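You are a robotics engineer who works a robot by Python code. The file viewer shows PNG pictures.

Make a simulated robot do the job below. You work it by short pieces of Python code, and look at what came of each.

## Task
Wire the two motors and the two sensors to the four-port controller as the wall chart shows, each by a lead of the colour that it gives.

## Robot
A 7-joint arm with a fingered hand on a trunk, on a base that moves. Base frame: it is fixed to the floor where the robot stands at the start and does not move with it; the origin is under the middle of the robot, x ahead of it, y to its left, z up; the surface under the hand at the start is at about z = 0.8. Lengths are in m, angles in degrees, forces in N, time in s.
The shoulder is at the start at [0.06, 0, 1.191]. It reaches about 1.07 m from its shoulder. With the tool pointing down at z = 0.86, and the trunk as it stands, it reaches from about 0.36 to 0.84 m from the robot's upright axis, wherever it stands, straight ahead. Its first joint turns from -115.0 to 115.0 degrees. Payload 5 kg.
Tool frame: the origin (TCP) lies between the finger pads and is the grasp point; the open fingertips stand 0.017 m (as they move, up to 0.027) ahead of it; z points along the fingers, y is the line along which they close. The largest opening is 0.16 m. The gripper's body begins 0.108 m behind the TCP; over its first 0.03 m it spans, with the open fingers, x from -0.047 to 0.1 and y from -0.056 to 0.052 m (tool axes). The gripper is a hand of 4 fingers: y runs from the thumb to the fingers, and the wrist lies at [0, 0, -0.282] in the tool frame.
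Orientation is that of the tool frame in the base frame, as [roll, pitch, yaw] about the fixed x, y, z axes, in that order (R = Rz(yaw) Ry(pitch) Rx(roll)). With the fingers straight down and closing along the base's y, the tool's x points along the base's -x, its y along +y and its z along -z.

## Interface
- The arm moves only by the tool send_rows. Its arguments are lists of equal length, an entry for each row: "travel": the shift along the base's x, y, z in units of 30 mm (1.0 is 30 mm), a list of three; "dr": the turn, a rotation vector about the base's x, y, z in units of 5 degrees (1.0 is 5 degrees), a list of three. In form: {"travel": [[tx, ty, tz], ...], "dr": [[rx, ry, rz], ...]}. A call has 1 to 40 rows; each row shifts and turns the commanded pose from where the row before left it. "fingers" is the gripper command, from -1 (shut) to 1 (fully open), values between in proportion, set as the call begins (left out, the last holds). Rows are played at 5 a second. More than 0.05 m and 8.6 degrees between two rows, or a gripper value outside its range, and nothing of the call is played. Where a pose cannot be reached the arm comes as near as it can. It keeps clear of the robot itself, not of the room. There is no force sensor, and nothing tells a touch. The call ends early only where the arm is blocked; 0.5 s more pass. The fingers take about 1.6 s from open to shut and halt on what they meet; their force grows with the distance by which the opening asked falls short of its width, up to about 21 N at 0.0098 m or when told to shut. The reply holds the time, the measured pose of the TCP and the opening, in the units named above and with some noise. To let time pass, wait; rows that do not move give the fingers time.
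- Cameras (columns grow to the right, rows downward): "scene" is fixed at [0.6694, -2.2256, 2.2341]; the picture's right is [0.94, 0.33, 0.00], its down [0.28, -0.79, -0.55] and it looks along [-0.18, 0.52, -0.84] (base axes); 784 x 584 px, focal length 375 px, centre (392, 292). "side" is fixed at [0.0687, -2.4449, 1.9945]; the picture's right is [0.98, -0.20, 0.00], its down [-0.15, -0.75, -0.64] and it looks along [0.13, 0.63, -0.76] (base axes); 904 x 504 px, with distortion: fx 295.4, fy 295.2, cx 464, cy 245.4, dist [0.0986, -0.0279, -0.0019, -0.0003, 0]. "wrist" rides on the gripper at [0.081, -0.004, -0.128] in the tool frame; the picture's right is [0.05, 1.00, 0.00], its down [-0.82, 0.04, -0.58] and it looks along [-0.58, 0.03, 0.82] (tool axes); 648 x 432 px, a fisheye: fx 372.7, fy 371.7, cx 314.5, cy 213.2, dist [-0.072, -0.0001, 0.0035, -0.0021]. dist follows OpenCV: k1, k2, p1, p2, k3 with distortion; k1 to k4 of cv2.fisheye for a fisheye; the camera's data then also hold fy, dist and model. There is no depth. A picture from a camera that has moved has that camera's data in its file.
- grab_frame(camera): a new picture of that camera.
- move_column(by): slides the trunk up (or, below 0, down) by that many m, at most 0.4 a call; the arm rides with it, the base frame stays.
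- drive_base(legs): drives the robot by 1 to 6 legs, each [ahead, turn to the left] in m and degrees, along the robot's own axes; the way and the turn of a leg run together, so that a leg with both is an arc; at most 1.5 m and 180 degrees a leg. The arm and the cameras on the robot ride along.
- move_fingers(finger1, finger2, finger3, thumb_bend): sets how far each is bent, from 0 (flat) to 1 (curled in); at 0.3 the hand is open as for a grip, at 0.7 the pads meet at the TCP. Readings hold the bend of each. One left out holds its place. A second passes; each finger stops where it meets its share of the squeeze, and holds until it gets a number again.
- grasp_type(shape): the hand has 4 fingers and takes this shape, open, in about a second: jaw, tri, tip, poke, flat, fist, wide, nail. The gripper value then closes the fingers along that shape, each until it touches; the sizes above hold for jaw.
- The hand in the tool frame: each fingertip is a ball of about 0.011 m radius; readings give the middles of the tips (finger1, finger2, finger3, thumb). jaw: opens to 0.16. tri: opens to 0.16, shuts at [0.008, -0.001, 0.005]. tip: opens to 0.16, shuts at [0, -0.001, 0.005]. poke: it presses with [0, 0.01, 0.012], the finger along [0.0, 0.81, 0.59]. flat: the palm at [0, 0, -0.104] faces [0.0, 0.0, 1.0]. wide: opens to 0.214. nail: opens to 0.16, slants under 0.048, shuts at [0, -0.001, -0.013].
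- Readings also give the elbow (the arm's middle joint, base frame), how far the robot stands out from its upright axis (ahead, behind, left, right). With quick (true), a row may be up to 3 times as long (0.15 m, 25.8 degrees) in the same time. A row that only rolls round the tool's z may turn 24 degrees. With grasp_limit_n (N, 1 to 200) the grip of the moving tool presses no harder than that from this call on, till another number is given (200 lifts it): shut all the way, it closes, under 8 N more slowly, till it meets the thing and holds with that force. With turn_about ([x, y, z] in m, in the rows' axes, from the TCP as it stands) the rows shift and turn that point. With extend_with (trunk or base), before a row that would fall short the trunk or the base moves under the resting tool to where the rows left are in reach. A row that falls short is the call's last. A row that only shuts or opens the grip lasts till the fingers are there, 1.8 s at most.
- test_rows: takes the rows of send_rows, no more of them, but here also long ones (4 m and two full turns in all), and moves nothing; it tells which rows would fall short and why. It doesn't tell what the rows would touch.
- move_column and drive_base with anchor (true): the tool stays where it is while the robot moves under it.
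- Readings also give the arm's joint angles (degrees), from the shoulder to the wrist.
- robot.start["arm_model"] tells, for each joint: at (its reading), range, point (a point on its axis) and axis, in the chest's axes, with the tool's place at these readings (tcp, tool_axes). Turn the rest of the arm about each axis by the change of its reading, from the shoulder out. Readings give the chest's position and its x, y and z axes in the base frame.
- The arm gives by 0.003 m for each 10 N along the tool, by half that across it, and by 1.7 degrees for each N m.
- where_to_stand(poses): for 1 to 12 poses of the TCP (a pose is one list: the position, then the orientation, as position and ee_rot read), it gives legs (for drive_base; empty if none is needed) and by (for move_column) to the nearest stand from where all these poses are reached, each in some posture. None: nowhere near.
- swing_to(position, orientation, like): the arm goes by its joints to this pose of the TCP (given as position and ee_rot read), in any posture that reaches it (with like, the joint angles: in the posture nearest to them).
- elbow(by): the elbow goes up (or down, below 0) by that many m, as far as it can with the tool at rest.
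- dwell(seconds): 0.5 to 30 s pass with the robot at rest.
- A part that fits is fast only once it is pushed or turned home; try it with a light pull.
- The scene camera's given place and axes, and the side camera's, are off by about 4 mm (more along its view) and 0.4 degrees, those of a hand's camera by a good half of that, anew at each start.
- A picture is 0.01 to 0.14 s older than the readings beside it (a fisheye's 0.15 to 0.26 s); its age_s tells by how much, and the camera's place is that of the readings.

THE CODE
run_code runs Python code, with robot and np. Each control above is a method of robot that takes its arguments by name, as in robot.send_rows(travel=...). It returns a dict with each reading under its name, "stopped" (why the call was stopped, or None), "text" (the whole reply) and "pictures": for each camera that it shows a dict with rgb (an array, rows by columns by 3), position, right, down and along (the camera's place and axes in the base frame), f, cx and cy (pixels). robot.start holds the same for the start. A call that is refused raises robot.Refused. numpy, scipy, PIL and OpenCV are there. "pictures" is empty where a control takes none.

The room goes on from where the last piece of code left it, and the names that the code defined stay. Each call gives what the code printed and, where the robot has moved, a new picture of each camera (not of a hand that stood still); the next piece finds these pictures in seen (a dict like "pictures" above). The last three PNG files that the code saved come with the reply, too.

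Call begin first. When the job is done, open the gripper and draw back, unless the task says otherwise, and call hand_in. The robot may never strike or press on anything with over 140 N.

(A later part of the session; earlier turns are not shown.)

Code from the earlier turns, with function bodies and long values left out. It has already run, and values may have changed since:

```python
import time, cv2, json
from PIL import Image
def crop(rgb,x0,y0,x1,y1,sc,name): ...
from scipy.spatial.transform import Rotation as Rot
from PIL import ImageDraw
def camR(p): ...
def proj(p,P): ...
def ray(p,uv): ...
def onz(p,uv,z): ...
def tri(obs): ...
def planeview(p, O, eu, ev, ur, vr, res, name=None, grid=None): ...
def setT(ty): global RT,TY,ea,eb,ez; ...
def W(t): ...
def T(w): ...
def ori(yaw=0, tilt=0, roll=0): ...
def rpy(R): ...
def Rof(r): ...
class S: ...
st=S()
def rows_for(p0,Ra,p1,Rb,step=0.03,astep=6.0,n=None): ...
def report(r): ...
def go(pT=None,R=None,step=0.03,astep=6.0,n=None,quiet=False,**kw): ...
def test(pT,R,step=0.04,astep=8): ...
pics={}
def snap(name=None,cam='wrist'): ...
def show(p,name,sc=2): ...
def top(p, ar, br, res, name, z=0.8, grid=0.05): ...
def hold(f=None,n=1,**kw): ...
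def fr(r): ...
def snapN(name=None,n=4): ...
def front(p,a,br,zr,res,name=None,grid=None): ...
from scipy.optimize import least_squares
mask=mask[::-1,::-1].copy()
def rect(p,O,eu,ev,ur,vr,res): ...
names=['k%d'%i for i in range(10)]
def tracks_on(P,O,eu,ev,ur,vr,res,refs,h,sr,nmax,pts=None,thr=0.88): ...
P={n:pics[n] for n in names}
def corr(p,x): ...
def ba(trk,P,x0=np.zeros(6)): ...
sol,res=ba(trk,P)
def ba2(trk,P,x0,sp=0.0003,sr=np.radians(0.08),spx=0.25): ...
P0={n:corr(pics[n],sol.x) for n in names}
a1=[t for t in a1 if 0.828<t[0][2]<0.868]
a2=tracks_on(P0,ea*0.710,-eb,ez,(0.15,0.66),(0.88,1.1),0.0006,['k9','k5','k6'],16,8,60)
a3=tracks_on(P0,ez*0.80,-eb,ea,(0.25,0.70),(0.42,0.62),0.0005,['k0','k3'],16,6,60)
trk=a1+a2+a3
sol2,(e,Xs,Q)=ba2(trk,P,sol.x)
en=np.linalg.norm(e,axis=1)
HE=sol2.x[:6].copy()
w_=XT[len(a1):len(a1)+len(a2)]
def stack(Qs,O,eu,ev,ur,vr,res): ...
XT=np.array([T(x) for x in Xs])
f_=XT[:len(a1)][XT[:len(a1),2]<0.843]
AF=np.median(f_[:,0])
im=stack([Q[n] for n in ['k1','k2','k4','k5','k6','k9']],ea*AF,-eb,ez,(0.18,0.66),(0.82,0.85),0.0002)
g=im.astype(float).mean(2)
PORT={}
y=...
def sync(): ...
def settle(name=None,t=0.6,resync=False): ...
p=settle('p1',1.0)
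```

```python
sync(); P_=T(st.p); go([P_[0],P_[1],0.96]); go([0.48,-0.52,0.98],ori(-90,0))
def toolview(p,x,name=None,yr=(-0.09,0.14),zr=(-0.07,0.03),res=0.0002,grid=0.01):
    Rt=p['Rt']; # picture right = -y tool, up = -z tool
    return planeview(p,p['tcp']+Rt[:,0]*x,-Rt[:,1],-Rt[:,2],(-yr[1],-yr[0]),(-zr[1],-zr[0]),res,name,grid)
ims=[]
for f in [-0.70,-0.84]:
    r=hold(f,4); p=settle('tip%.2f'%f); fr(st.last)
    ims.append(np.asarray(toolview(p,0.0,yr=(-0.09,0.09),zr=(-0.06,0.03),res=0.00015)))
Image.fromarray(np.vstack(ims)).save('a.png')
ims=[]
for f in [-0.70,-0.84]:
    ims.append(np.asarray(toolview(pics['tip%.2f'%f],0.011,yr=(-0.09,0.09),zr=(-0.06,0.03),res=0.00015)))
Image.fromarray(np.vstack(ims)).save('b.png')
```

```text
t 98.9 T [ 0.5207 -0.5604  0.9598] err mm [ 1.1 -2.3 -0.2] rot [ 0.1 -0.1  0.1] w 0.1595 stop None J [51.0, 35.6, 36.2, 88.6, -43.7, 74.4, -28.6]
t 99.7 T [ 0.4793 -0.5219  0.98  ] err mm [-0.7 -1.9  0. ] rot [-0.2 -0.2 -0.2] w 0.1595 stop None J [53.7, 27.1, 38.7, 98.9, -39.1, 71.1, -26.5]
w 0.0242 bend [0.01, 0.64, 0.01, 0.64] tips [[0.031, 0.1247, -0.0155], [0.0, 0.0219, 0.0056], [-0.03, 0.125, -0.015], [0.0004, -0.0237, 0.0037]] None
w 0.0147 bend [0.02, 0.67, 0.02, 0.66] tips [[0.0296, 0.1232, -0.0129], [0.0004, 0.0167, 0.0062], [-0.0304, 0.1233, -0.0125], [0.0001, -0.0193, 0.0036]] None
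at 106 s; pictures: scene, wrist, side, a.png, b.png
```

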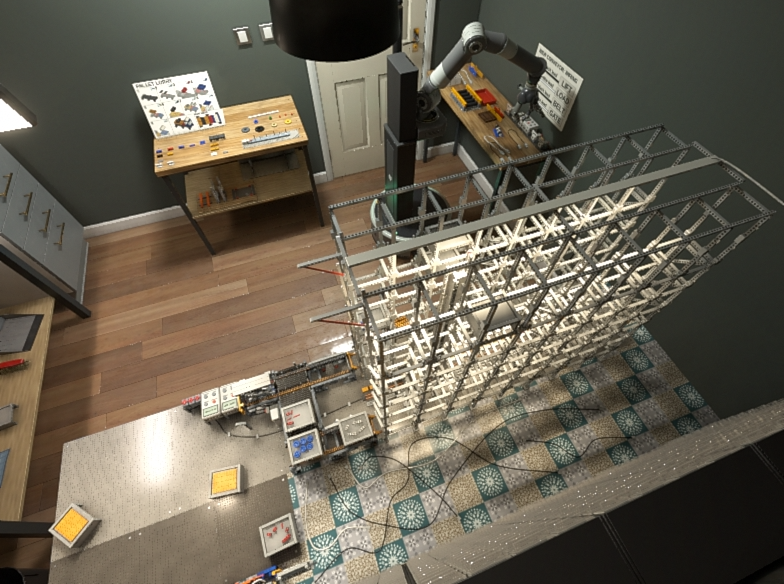

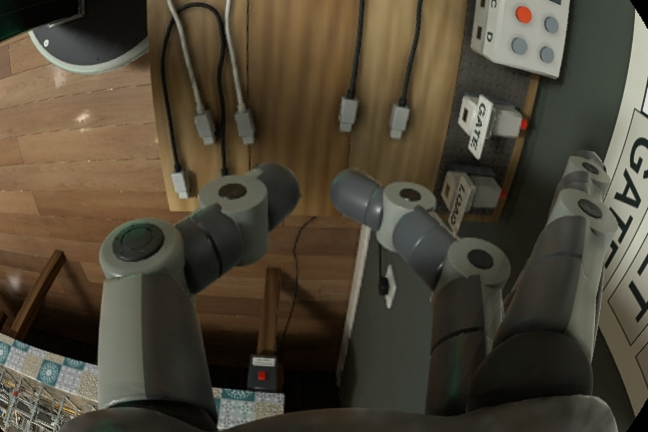

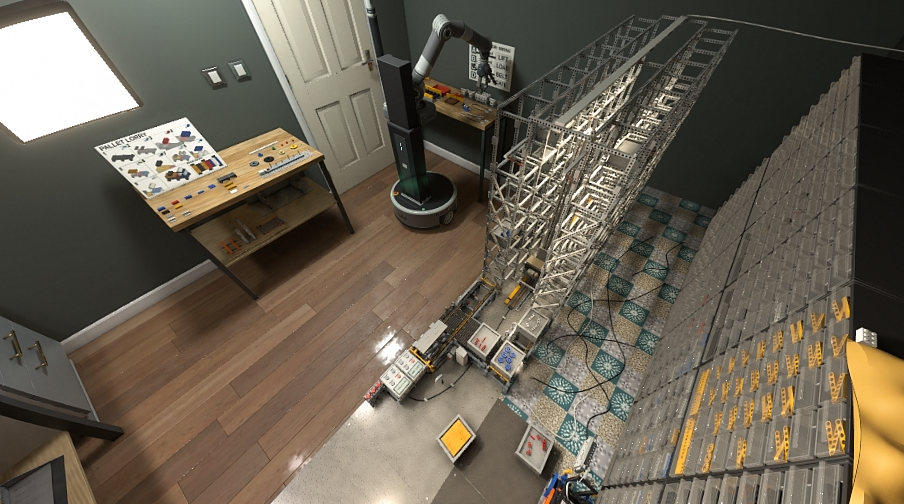

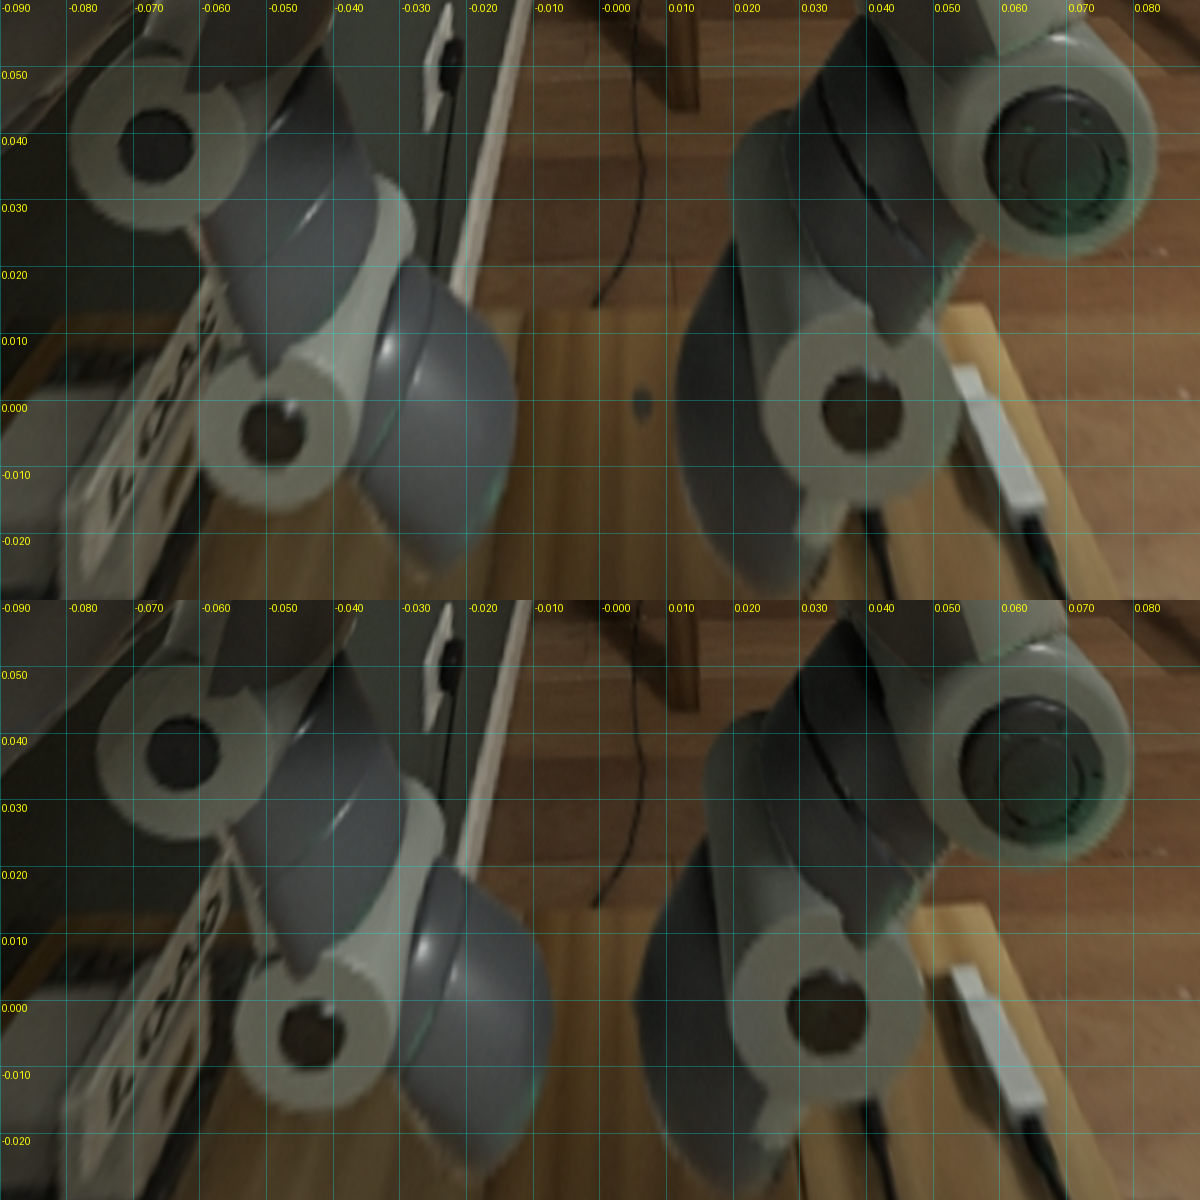

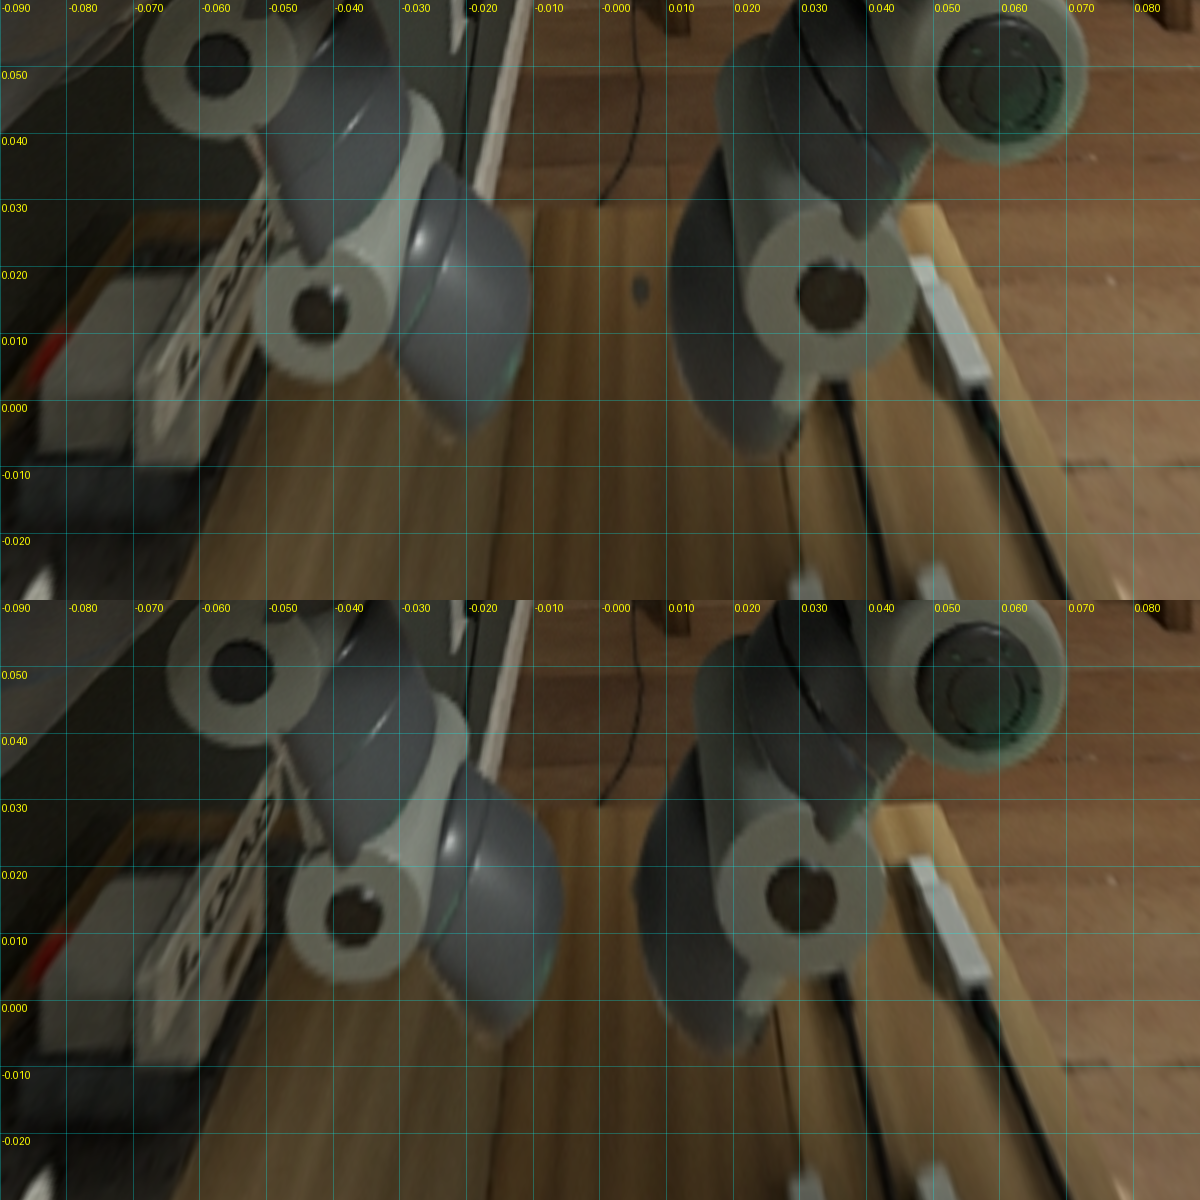

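```python
ims=[]
for kw in [dict(finger3=1.0),dict(finger1=1.0),dict(finger2=0.62,thumb_bend=0.62),dict(finger1=0.0),dict(finger1=0.85,finger3=0.85),dict(finger1=0,finger3=0)]:
    r=robot.move_fingers(**kw); p=settle(); print(kw,end=' '); fr(st.last); ims.append(p['rgb'][::-1,::-1])
Image.fromarray(np.vstack([np.hstack(ims[i:i+2]) for i in range(0,6,2)])).save('a.png')
print(r['text'])
```

```text
{'finger3': 1.0} w 0.1311 bend [0.02, 0.67, 0.42, 0.66] tips [[0.0296, 0.1232, -0.0129], [0.0004, 0.0167, 0.0062], [-0.0299, 0.0624, 0.016], [0.0001, -0.0193, 0.0036]] None
{'finger1': 1.0} w 0.0705 bend [0.44, 0.67, 0.72, 0.66] tips [[0.0301, 0.0606, 0.016], [0.0004, 0.0167, 0.0062], [-0.0305, 0.0003, 0.0089], [0.0001, -0.0193, 0.0036]] None
{'finger2': 0.62, 'thumb_bend': 0.62} w 0.022 bend [0.76, 0.62, 0.8, 0.61] tips [[0.0297, -0.0081, 0.0027], [-0.0001, 0.0265, 0.0058], [-0.0296, -0.0162, -0.0055], [0.0002, -0.0284, 0.0037]] None
{'finger1': 0.0} w 0.0704 bend [0.49, 0.62, 0.89, 0.61] tips [[0.0302, 0.0499, 0.0146], [-0.0001, 0.0265, 0.0058], [-0.0298, -0.0245, -0.0276], [0.0002, -0.0284, 0.0037]] None
{'finger1': 0.85, 'finger3': 0.85} w 0.0247 bend [0.76, 0.62, 0.85, 0.61] tips [[0.0298, -0.0026, 0.0009], [-0.0001, 0.0265, 0.0058], [-0.0301, -0.0167, -0.0209], [0.0002, -0.0284, 0.0037]] None
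{'finger1': 0, 'finger3': 0} w 0.0787 bend [0.45, 0.62, 0.56, 0.61] tips [[0.0293, 0.0602, 0.0134], [-0.0001, 0.0265, 0.0058], [-0.0297, 0.0378, 0.0072], [0.0002, -0.0284, 0.0037]] None
clock: 116.7
position: [0.7018, -0.1002, 0.9798]
ee_rot: [180.0, 0.1, 129.1]
grip_width: 0.0571
shape: fingers
bend: [0.56, 0.62, 0.69, 0.61]
fingertips: [[0.03, 0.0364, 0.0119], [-0.0001, 0.0265, 0.0058], [-0.0304, 0.0154, 0.0007], [0.0002, -0.0284, 0.0037]]
joint angles: [53.6, 27.3, 38.7, 98.6, -39.2, 71.5, -26.7]
elbow: [0.3892, -0.2788, 1.4209]
trunk travel left (down, up): [-0.7, 0.29]
robot x, y, heading: [0.1387, -0.299, 41.0]
stands out: [0.632, 0.302, 0.345, 0.345]
chest position: [0.1379, -0.2975, 1.0906]
chest axes: [[0.7577, 0.6526, -0.0001], [-0.6526, 0.7577, 0.0], [0.0001, 0.0, 1.0]]
at 117 s; pictures: scene, wrist, side, a.png
```

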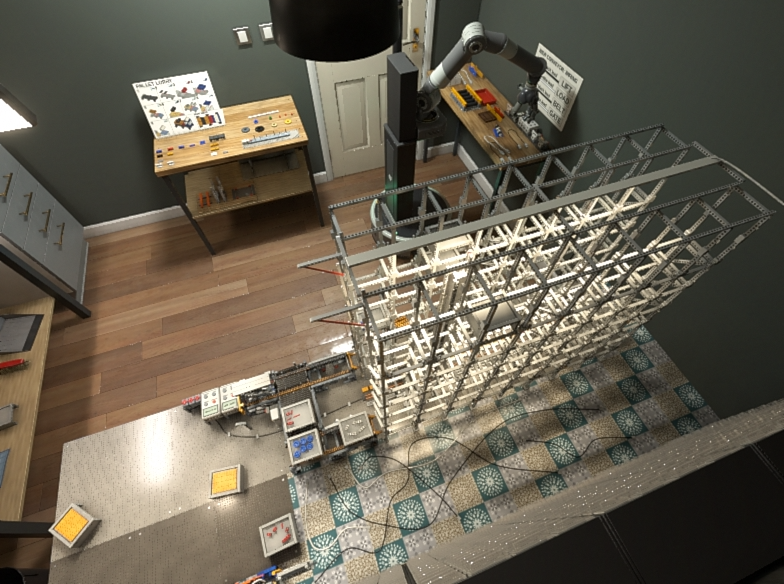

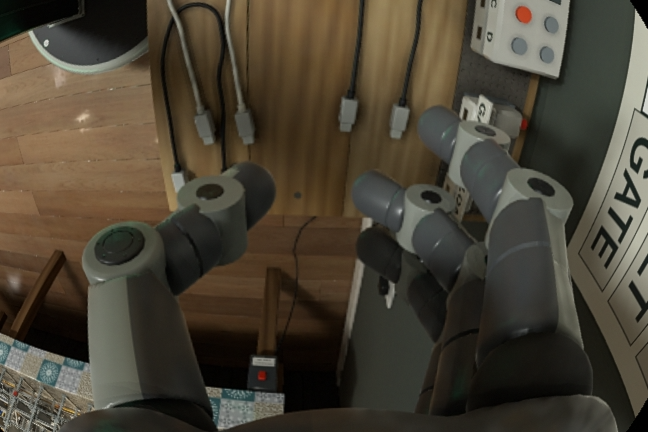

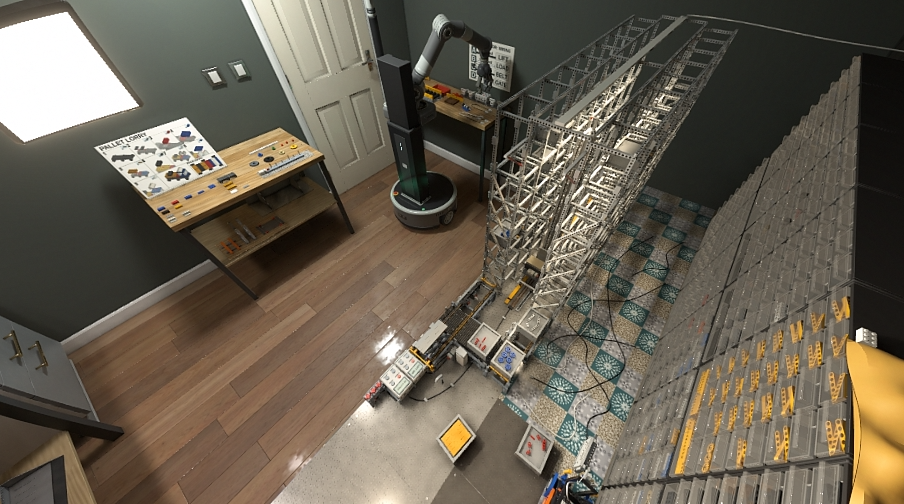

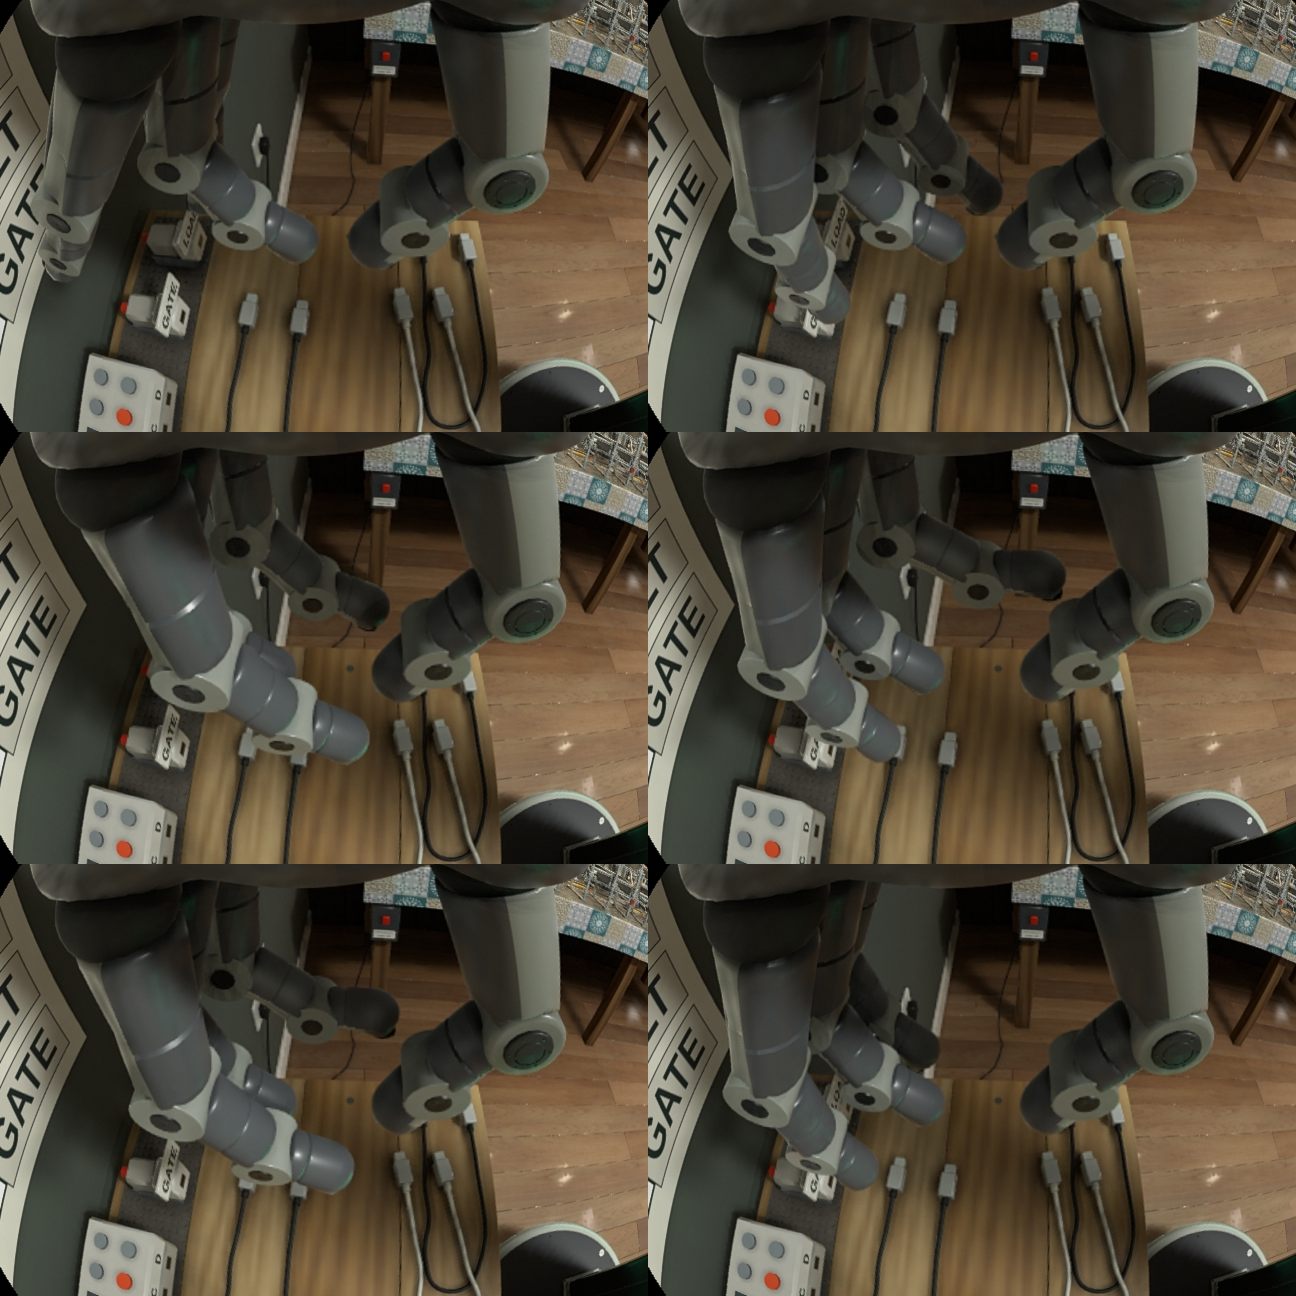

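```python
ims=[]
for kw in [dict(finger1=1.0,finger3=1.0),dict(finger2=0.665,thumb_bend=0.665),dict(finger1=0.0),dict(finger2=0.62,thumb_bend=0.62)]:
    r=robot.move_fingers(**kw); p=settle(t=6); print(kw,end=' '); fr(st.last); ims.append(p['rgb'][::-1,::-1])
Image.fromarray(np.vstack([np.hstack(ims[i:i+2]) for i in range(0,4,2)])).save('a.png')
```

```text
{'finger1': 1.0, 'finger3': 1.0} w 0.0411 bend [1.0, 0.62, 1.0, 0.63] tips [[0.0302, -0.0254, -0.0532], [-0.0001, 0.0265, 0.0058], [-0.0295, -0.0248, -0.0528], [-0.0002, -0.0173, -0.0062]] None
{'finger2': 0.665, 'thumb_bend': 0.665} w 0.0424 bend [1.0, 0.66, 1.0, 0.67] tips [[0.0302, -0.0254, -0.0532], [0.0002, 0.0189, 0.0057], [-0.0295, -0.0248, -0.0528], [-0.0002, -0.0107, -0.0052]] None
{'finger1': 0.0} w 0.1214 bend [0.13, 0.66, 1.0, 0.66] tips [[0.0295, 0.1118, -0.0071], [0.0002, 0.0189, 0.0057], [-0.0295, -0.0248, -0.0528], [-0.0002, -0.021, 0.0043]] None
{'finger2': 0.62, 'thumb_bend': 0.62} w 0.1454 bend [0.0, 0.62, 1.0, 0.62] tips [[0.0303, 0.1263, -0.0169], [0.0004, 0.0266, 0.0054], [-0.0295, -0.0248, -0.0528], [-0.0001, -0.0277, 0.0045]] None
at 146 s; pictures: scene, wrist, side, a.png
```

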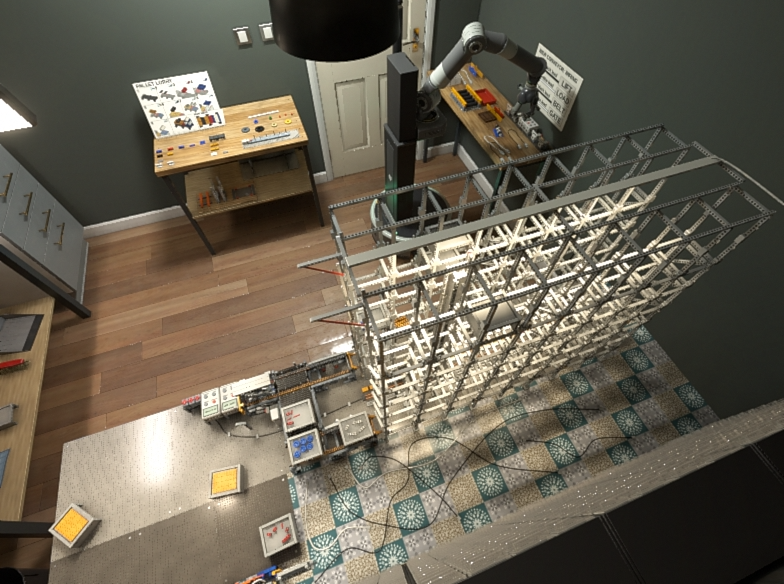

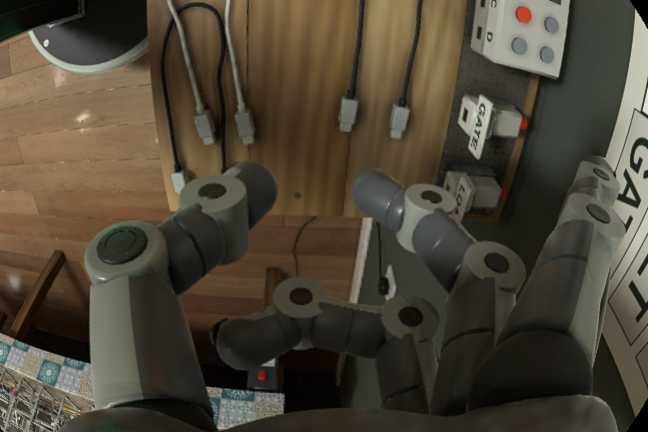

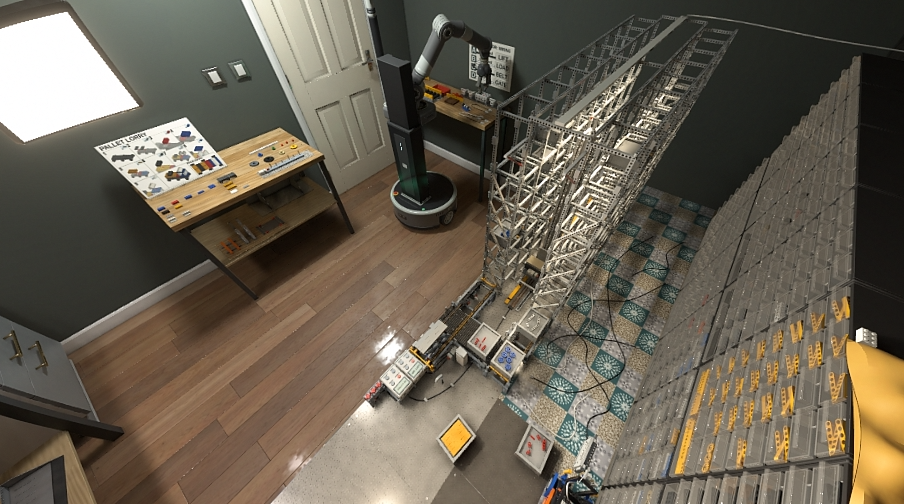

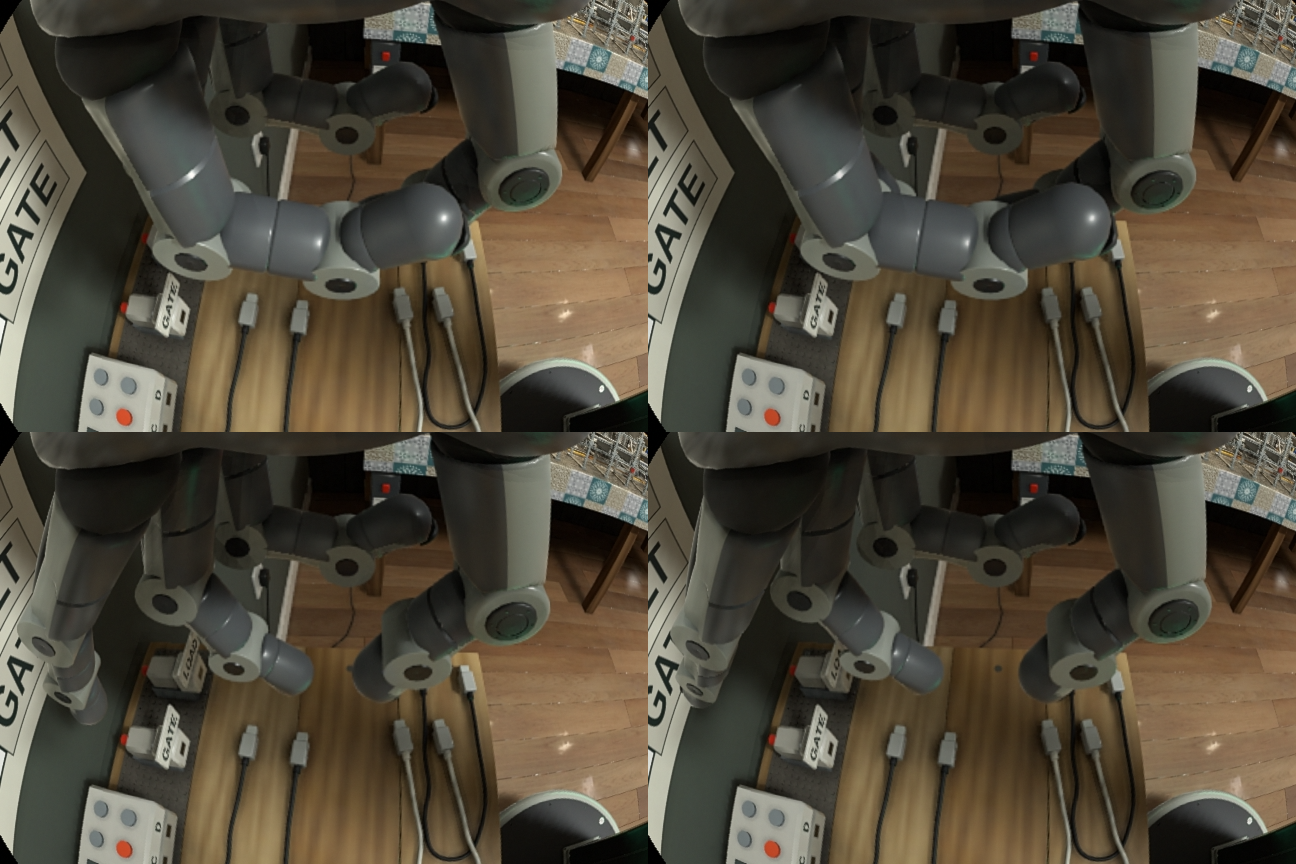

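```python
DIM=dict(L=0.022,W=0.013,H=0.011,l=0.0085,w=0.0097,h=0.007)
def boxpts(x0,x1,w,h): return np.array([[x,y,z] for x in(x0,x1) for y in(-w/2,w/2) for z in(-h/2,h/2)])
def plugboxes(D=None):
    D=D or DIM
    return boxpts(-D['L']/2,D['L']/2,D['W'],D['H']),boxpts(D['L']/2,D['L']/2+D['l'],D['w'],D['h'])
EDG=[(0,1),(2,3),(4,5),(6,7),(0,2),(1,3),(4,6),(5,7),(0,4),(1,5),(2,6),(3,7)]
def sil(p,c,R,box,D=None,ss=8):
    x0,y0,x1,y1=box; im=np.zeros(((y1-y0)*ss,(x1-x0)*ss),np.uint8)
    for B in plugboxes(D):
        uv=(proj(p,B@R.T+c)-[x0,y0]+0.5)*ss-0.5
        cv2.fillConvexPoly(im,cv2.convexHull(np.round(uv*16).astype(np.int32)),255,cv2.LINE_AA,4)
    return cv2.GaussianBlur(cv2.resize(im.astype(np.float32)/255,(x1-x0,y1-y0),interpolation=cv2.INTER_AREA),(0,0),0.8)
def plugness(p,box):
    x0,y0,x1,y1=box; f=p['rgb'][y0:y1,x0:x1].astype(np.float32)
    g=f[...,2]-0.45*f[...,0]
    return g
def bbox(p,c,R,m=8):
    uv=np.vstack([proj(p,B@R.T+c) for B in plugboxes()]); lo=np.floor(uv.min(0)-m).astype(int); hi=np.ceil(uv.max(0)+m).astype(int)
    return max(lo[0],0),max(lo[1],0),min(hi[0],648),min(hi[1],432)
def Rplug(yaw,pitch=0,roll=0): return RT@Rot.from_euler('ZYX',[yaw,-pitch,roll],degrees=True).as_matrix()
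def overlay(p,poses,sc=8,m=14,D=None,rot=True,gain=1.3,extra=None):
    c,R=poses[0]; x0,y0,x1,y1=bbox(p,c,R,m)
    im=Image.fromarray(np.clip(p['rgb'][y0:y1,x0:x1]*gain,0,255).astype(np.uint8)).resize(((x1-x0)*sc,(y1-y0)*sc),Image.BICUBIC); d=ImageDraw.Draw(im,'RGBA')
    for c,R in poses:
        for B in plugboxes(D):
            uv=(proj(p,B@R.T+c)-[x0,y0]+0.5)*sc
            for i,j in EDG: d.line([tuple(uv[i]),tuple(uv[j])],fill=(255,0,0,200) if (i%2 and j%2) else (0,255,255,110))
    if extra is not None:
        for poly in extra:
            uv=(proj(p,poly)-[x0,y0]+0.5)*sc; d.line([tuple(q) for q in uv],fill=(0,255,0,220))
    return im.rotate(180) if rot else im
def sheet(ims,name,cols=3):
    w=max(i.width for i in ims); h=max(i.height for i in ims); o=Image.new('RGB',(w*cols,h*((len(ims)+cols-1)//cols)))
    for k,i in enumerate(ims): o.paste(i,(w*(k%cols),h*(k//cols)))
    o.save(name)
VV=[pics['p1']]+[Q[n] for n in ['k1','k3','k4','k5','k9']]
keys=list(DIM)
def fitdim(c0,y0):
    boxes=[bbox(p,W(c0),Rplug(y0),5) for p in VV]; G=[]
    for p,b in zip(VV,boxes):
        g=plugness(p,b); s_=sil(p,W(c0),Rplug(y0),b); lo=np.median(g[s_<0.05]); hi=np.percentile(g[s_>0.9],35); G.append(np.clip((g-lo)/(hi-lo),0,1))
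    def res(x):
        D=dict(zip(keys,x[4:10]/1000)); out=[]
        for k,(p,b,g) in enumerate(zip(VV,boxes,G)):
            out.append((sil(p,W(x[:3]/1000),Rplug(x[3]),b,D)-g).ravel())
        return np.concatenate(out)
    x=np.r_[np.array(c0)*1000,y0,[DIM[k]*1000 for k in keys]]
    for it in range(12):
        r0=res(x); J=np.array([(res(x+0.15*e)-res(x-0.15*e))/0.3 for e in np.eye(10)]).T
        x=x-np.linalg.lstsq(J,r0,rcond=None)[0]
    return x
for c0,y0 in [([0.5565,-0.546,0.8055],-93),([0.511,-0.543,0.8055],-93)]:
    x=fitdim(c0,y0); print(np.round(x,2))
D=dict(zip(keys,x[4:10]/1000))
sheet([overlay(p,[(W(x[:3]/1000),Rplug(x[3]))],D=D,sc=6,m=10) for p in VV],'a.png')
show(Q['k6'],'b.png')
```

```text
[ 556.42 -545.4   809.39  -93.71   20.1    12.24   10.49    9.08    8.52
    6.71]
[ 511.01 -542.08  809.64  -93.4    20.38   12.52   10.45    9.05    8.88
    6.53]
at 146 s; pictures: a.png, b.png
```

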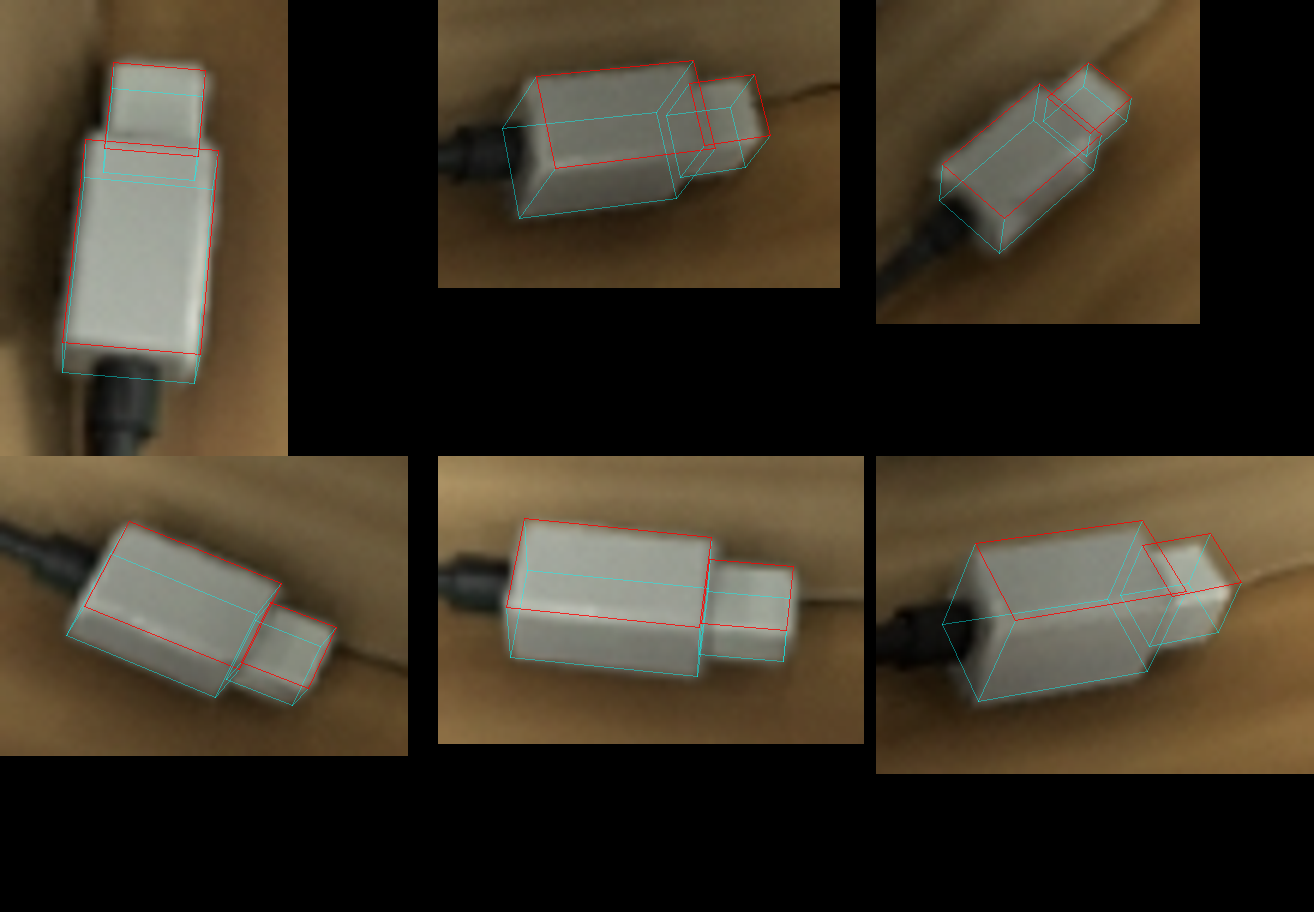

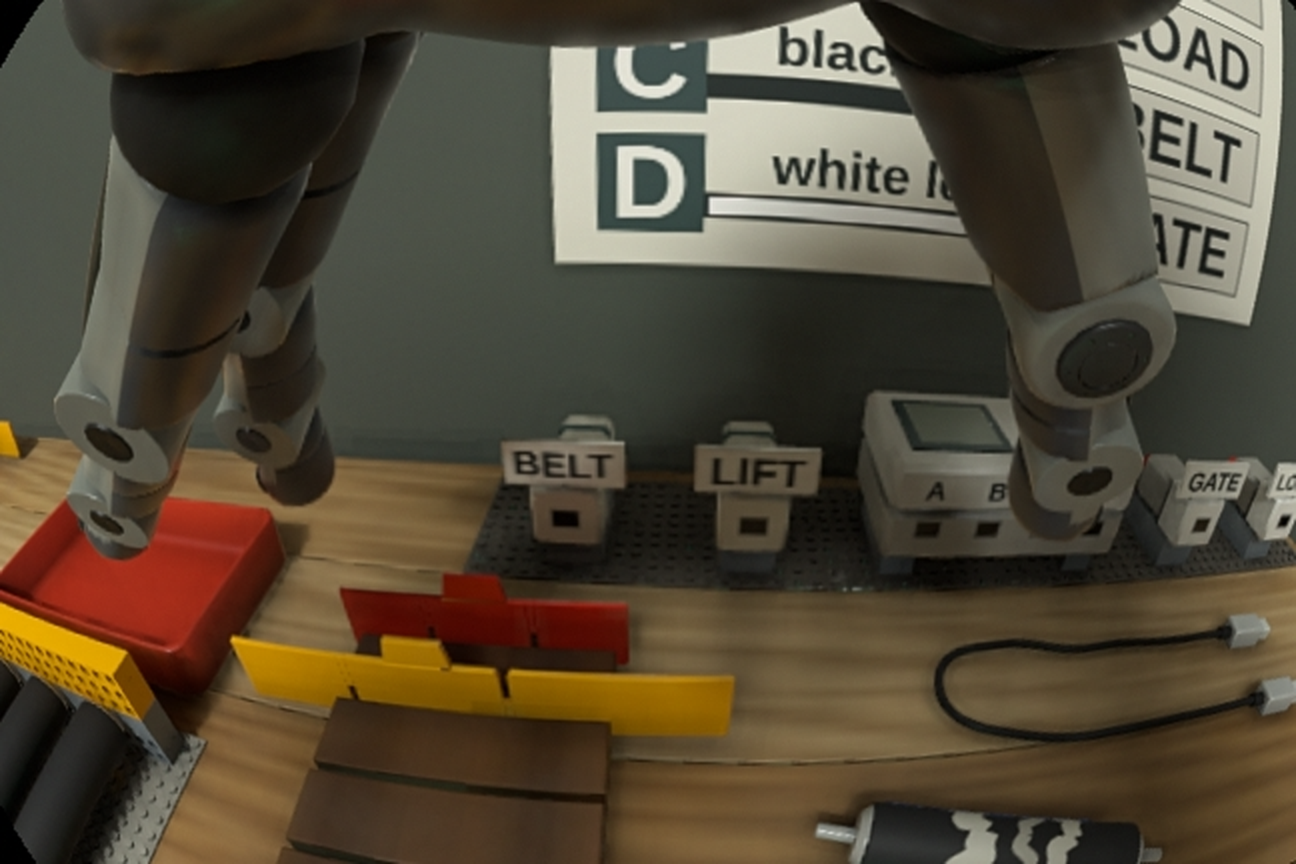

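```python
XT=np.array([T(x) for x in Xs]); t_=XT[len(a1)+len(a2):]; print(np.round(t_[np.argsort(t_[:,2])][:24],4))
def U(x,y,sc=2): return np.array([647.5-x/sc,431.5-y/sc])
c1=corr(pics['c1'],HE); v2=corr(pics['v2'],HE)
for nm,ob in dict(redR=[(Q['k6'],U(628,604)),(c1,U(197,572)),(Q['k2'],U(128,790-432,1))],
  redL=[(Q['k6'],U(341,589)),(c1,U(32,543)),(Q['k2'],U(23,815-432,1))],
  redtabR=[(Q['k6'],U(499,577)),(Q['k2'],U(77,793-432,1))],
  yelR=[(Q['k6'],U(734,677)),(c1,U(231,646)),(Q['k2'],U(175,815-432,1))],
  yelRb=[(Q['k6'],U(728,736)),(c1,U(259,717))],
  palR=[(Q['k6'],U(610,722)),(c1,U(161,680))]).items():
    X,e_=tri(ob); print(nm,np.round(T(X),4),e_)
# photo-consistency of the wood at several heights
for reg in [((0.30,0.36),(0.50,0.59)),((0.58,0.65),(0.44,0.59)),((0.44,0.52),(0.44,0.50))]:
    out=[]
    for z in np.arange(0.798,0.8065,0.001):
        G=[]
        for n in ['k0','k1','k2','k3','k4','k5']:
            g,m=rect(Q[n],ez*z,-eb,ea,reg[0],reg[1],0.0005); g=np.log(g+5); g=cv2.GaussianBlur(g,(0,0),1)-cv2.GaussianBlur(g,(0,0),5)
            if m.mean()>0.98: G.append(g/g.std())
        out.append(np.mean(G,0).var())
    print(len(G),np.round(out,3))
```

```text
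[[ 0.448  -0.6617  0.7961]
 [ 0.6116 -0.3884  0.7976]
 [ 0.6127 -0.382   0.7981]
 [ 0.6129 -0.5527  0.7984]
 [ 0.5624 -0.53    0.7999]
 [ 0.5583 -0.5416  0.7999]
 [ 0.6122 -0.4814  0.8   ]
 [ 0.61   -0.4212  0.8002]
 [ 0.5797 -0.2592  0.8006]
 [ 0.5679 -0.4446  0.8007]
 [ 0.6095 -0.3353  0.801 ]
 [ 0.5702 -0.5484  0.8012]
 [ 0.6105 -0.4956  0.8012]
 [ 0.5189 -0.4284  0.8012]
 [ 0.4774 -0.4156  0.8013]
 [ 0.5185 -0.4053  0.8013]
 [ 0.5187 -0.3958  0.8015]
 [ 0.5735 -0.4147  0.8016]
 [ 0.5524 -0.6567  0.8018]
 [ 0.5297 -0.6568  0.8018]
 [ 0.6097 -0.6491  0.8018]
 [ 0.4397 -0.6625  0.8019]
 [ 0.6088 -0.3706  0.8019]
 [ 0.6091 -0.344   0.8019]]
redR [ 0.5565 -0.2551  0.8364] [array([-4.4, -1.5]), array([-1.5, -0.8]), array([ 5.3, -0. ])]
redL [ 0.554  -0.143   0.8347] [array([-0.1,  0.7]), array([-0.8,  0.6]), array([-0. , -1.7])]
redtabR [ 0.5731 -0.2032  0.8285] [array([-2.3, -3. ]), array([2.8, 1.9])]
yelR [ 0.5257 -0.2898  0.8357] [array([-2.5, -0.8]), array([-1.2, -0.4]), array([ 3.2, -0.3])]
yelRb [ 0.5246 -0.2885  0.806 ] [array([-0. ,  0.2]), array([ 0. , -0.2])]
palR [ 0.5215 -0.2489  0.8145] [array([ 0. , -0.2]), array([-0. ,  0.2])]
code19:18: RuntimeWarning: invalid value encountered in log
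  g,m=rect(Q[n],ez*z,-eb,ea,reg[0],reg[1],0.0005); g=np.log(g+5); g=cv2.GaussianBlur(g,(0,0),1)-cv2.GaussianBlur(g,(0,0),5)
5 [0.806 0.866 0.907 0.924 0.915 0.878 0.819 0.745 0.663]
1 [1. 1. 1. 1. 1. 1. 1. 1. 1.]
3 [0.904 0.912 0.918 0.922 0.926 0.927 0.927 0.926 0.922]
at 146 s; pictures: none, as the robot has not moved
```

```python
def zoom(p,c,m=30,sc=10,gam=0.6,polys=None):
    uv=proj(p,c); x0=int(max(0,uv[0]-m)); y0=int(max(0,uv[1]-m*0.75)); x1=min(648,x0+2*m); y1=min(432,y0+int(1.5*m))
    a=p['rgb'][y0:y1,x0:x1].astype(float); a=(a/np.percentile(a,99.5)).clip(0,1)**gam*255
    im=Image.fromarray(a.astype(np.uint8)).resize(((x1-x0)*sc,(y1-y0)*sc),Image.BICUBIC); d=ImageDraw.Draw(im,'RGBA')
    for poly in polys or []:
        uv=(proj(p,poly)-[x0,y0]+0.5)*sc; d.line([tuple(q) for q in uv],fill=(0,255,0,160))
    return im.rotate(180)
c=W([0.511,-0.542,0.8095]); R=Rplug(-93.4)
fp=np.array([[-.0105,-.0065,0],[.0105,-.0065,0],[.0105,.0065,0],[-.0105,.0065,0],[-.0105,-.0065,0]])@R.T+c; fp[:,2]=0.801
sheet([zoom(p,c,32,10,polys=[fp]) for p in [Q['k9'],c1,Q['k5'],Q['k6']]],'a.png',2)
```

```text
at 146 s; pictures: a.png
```

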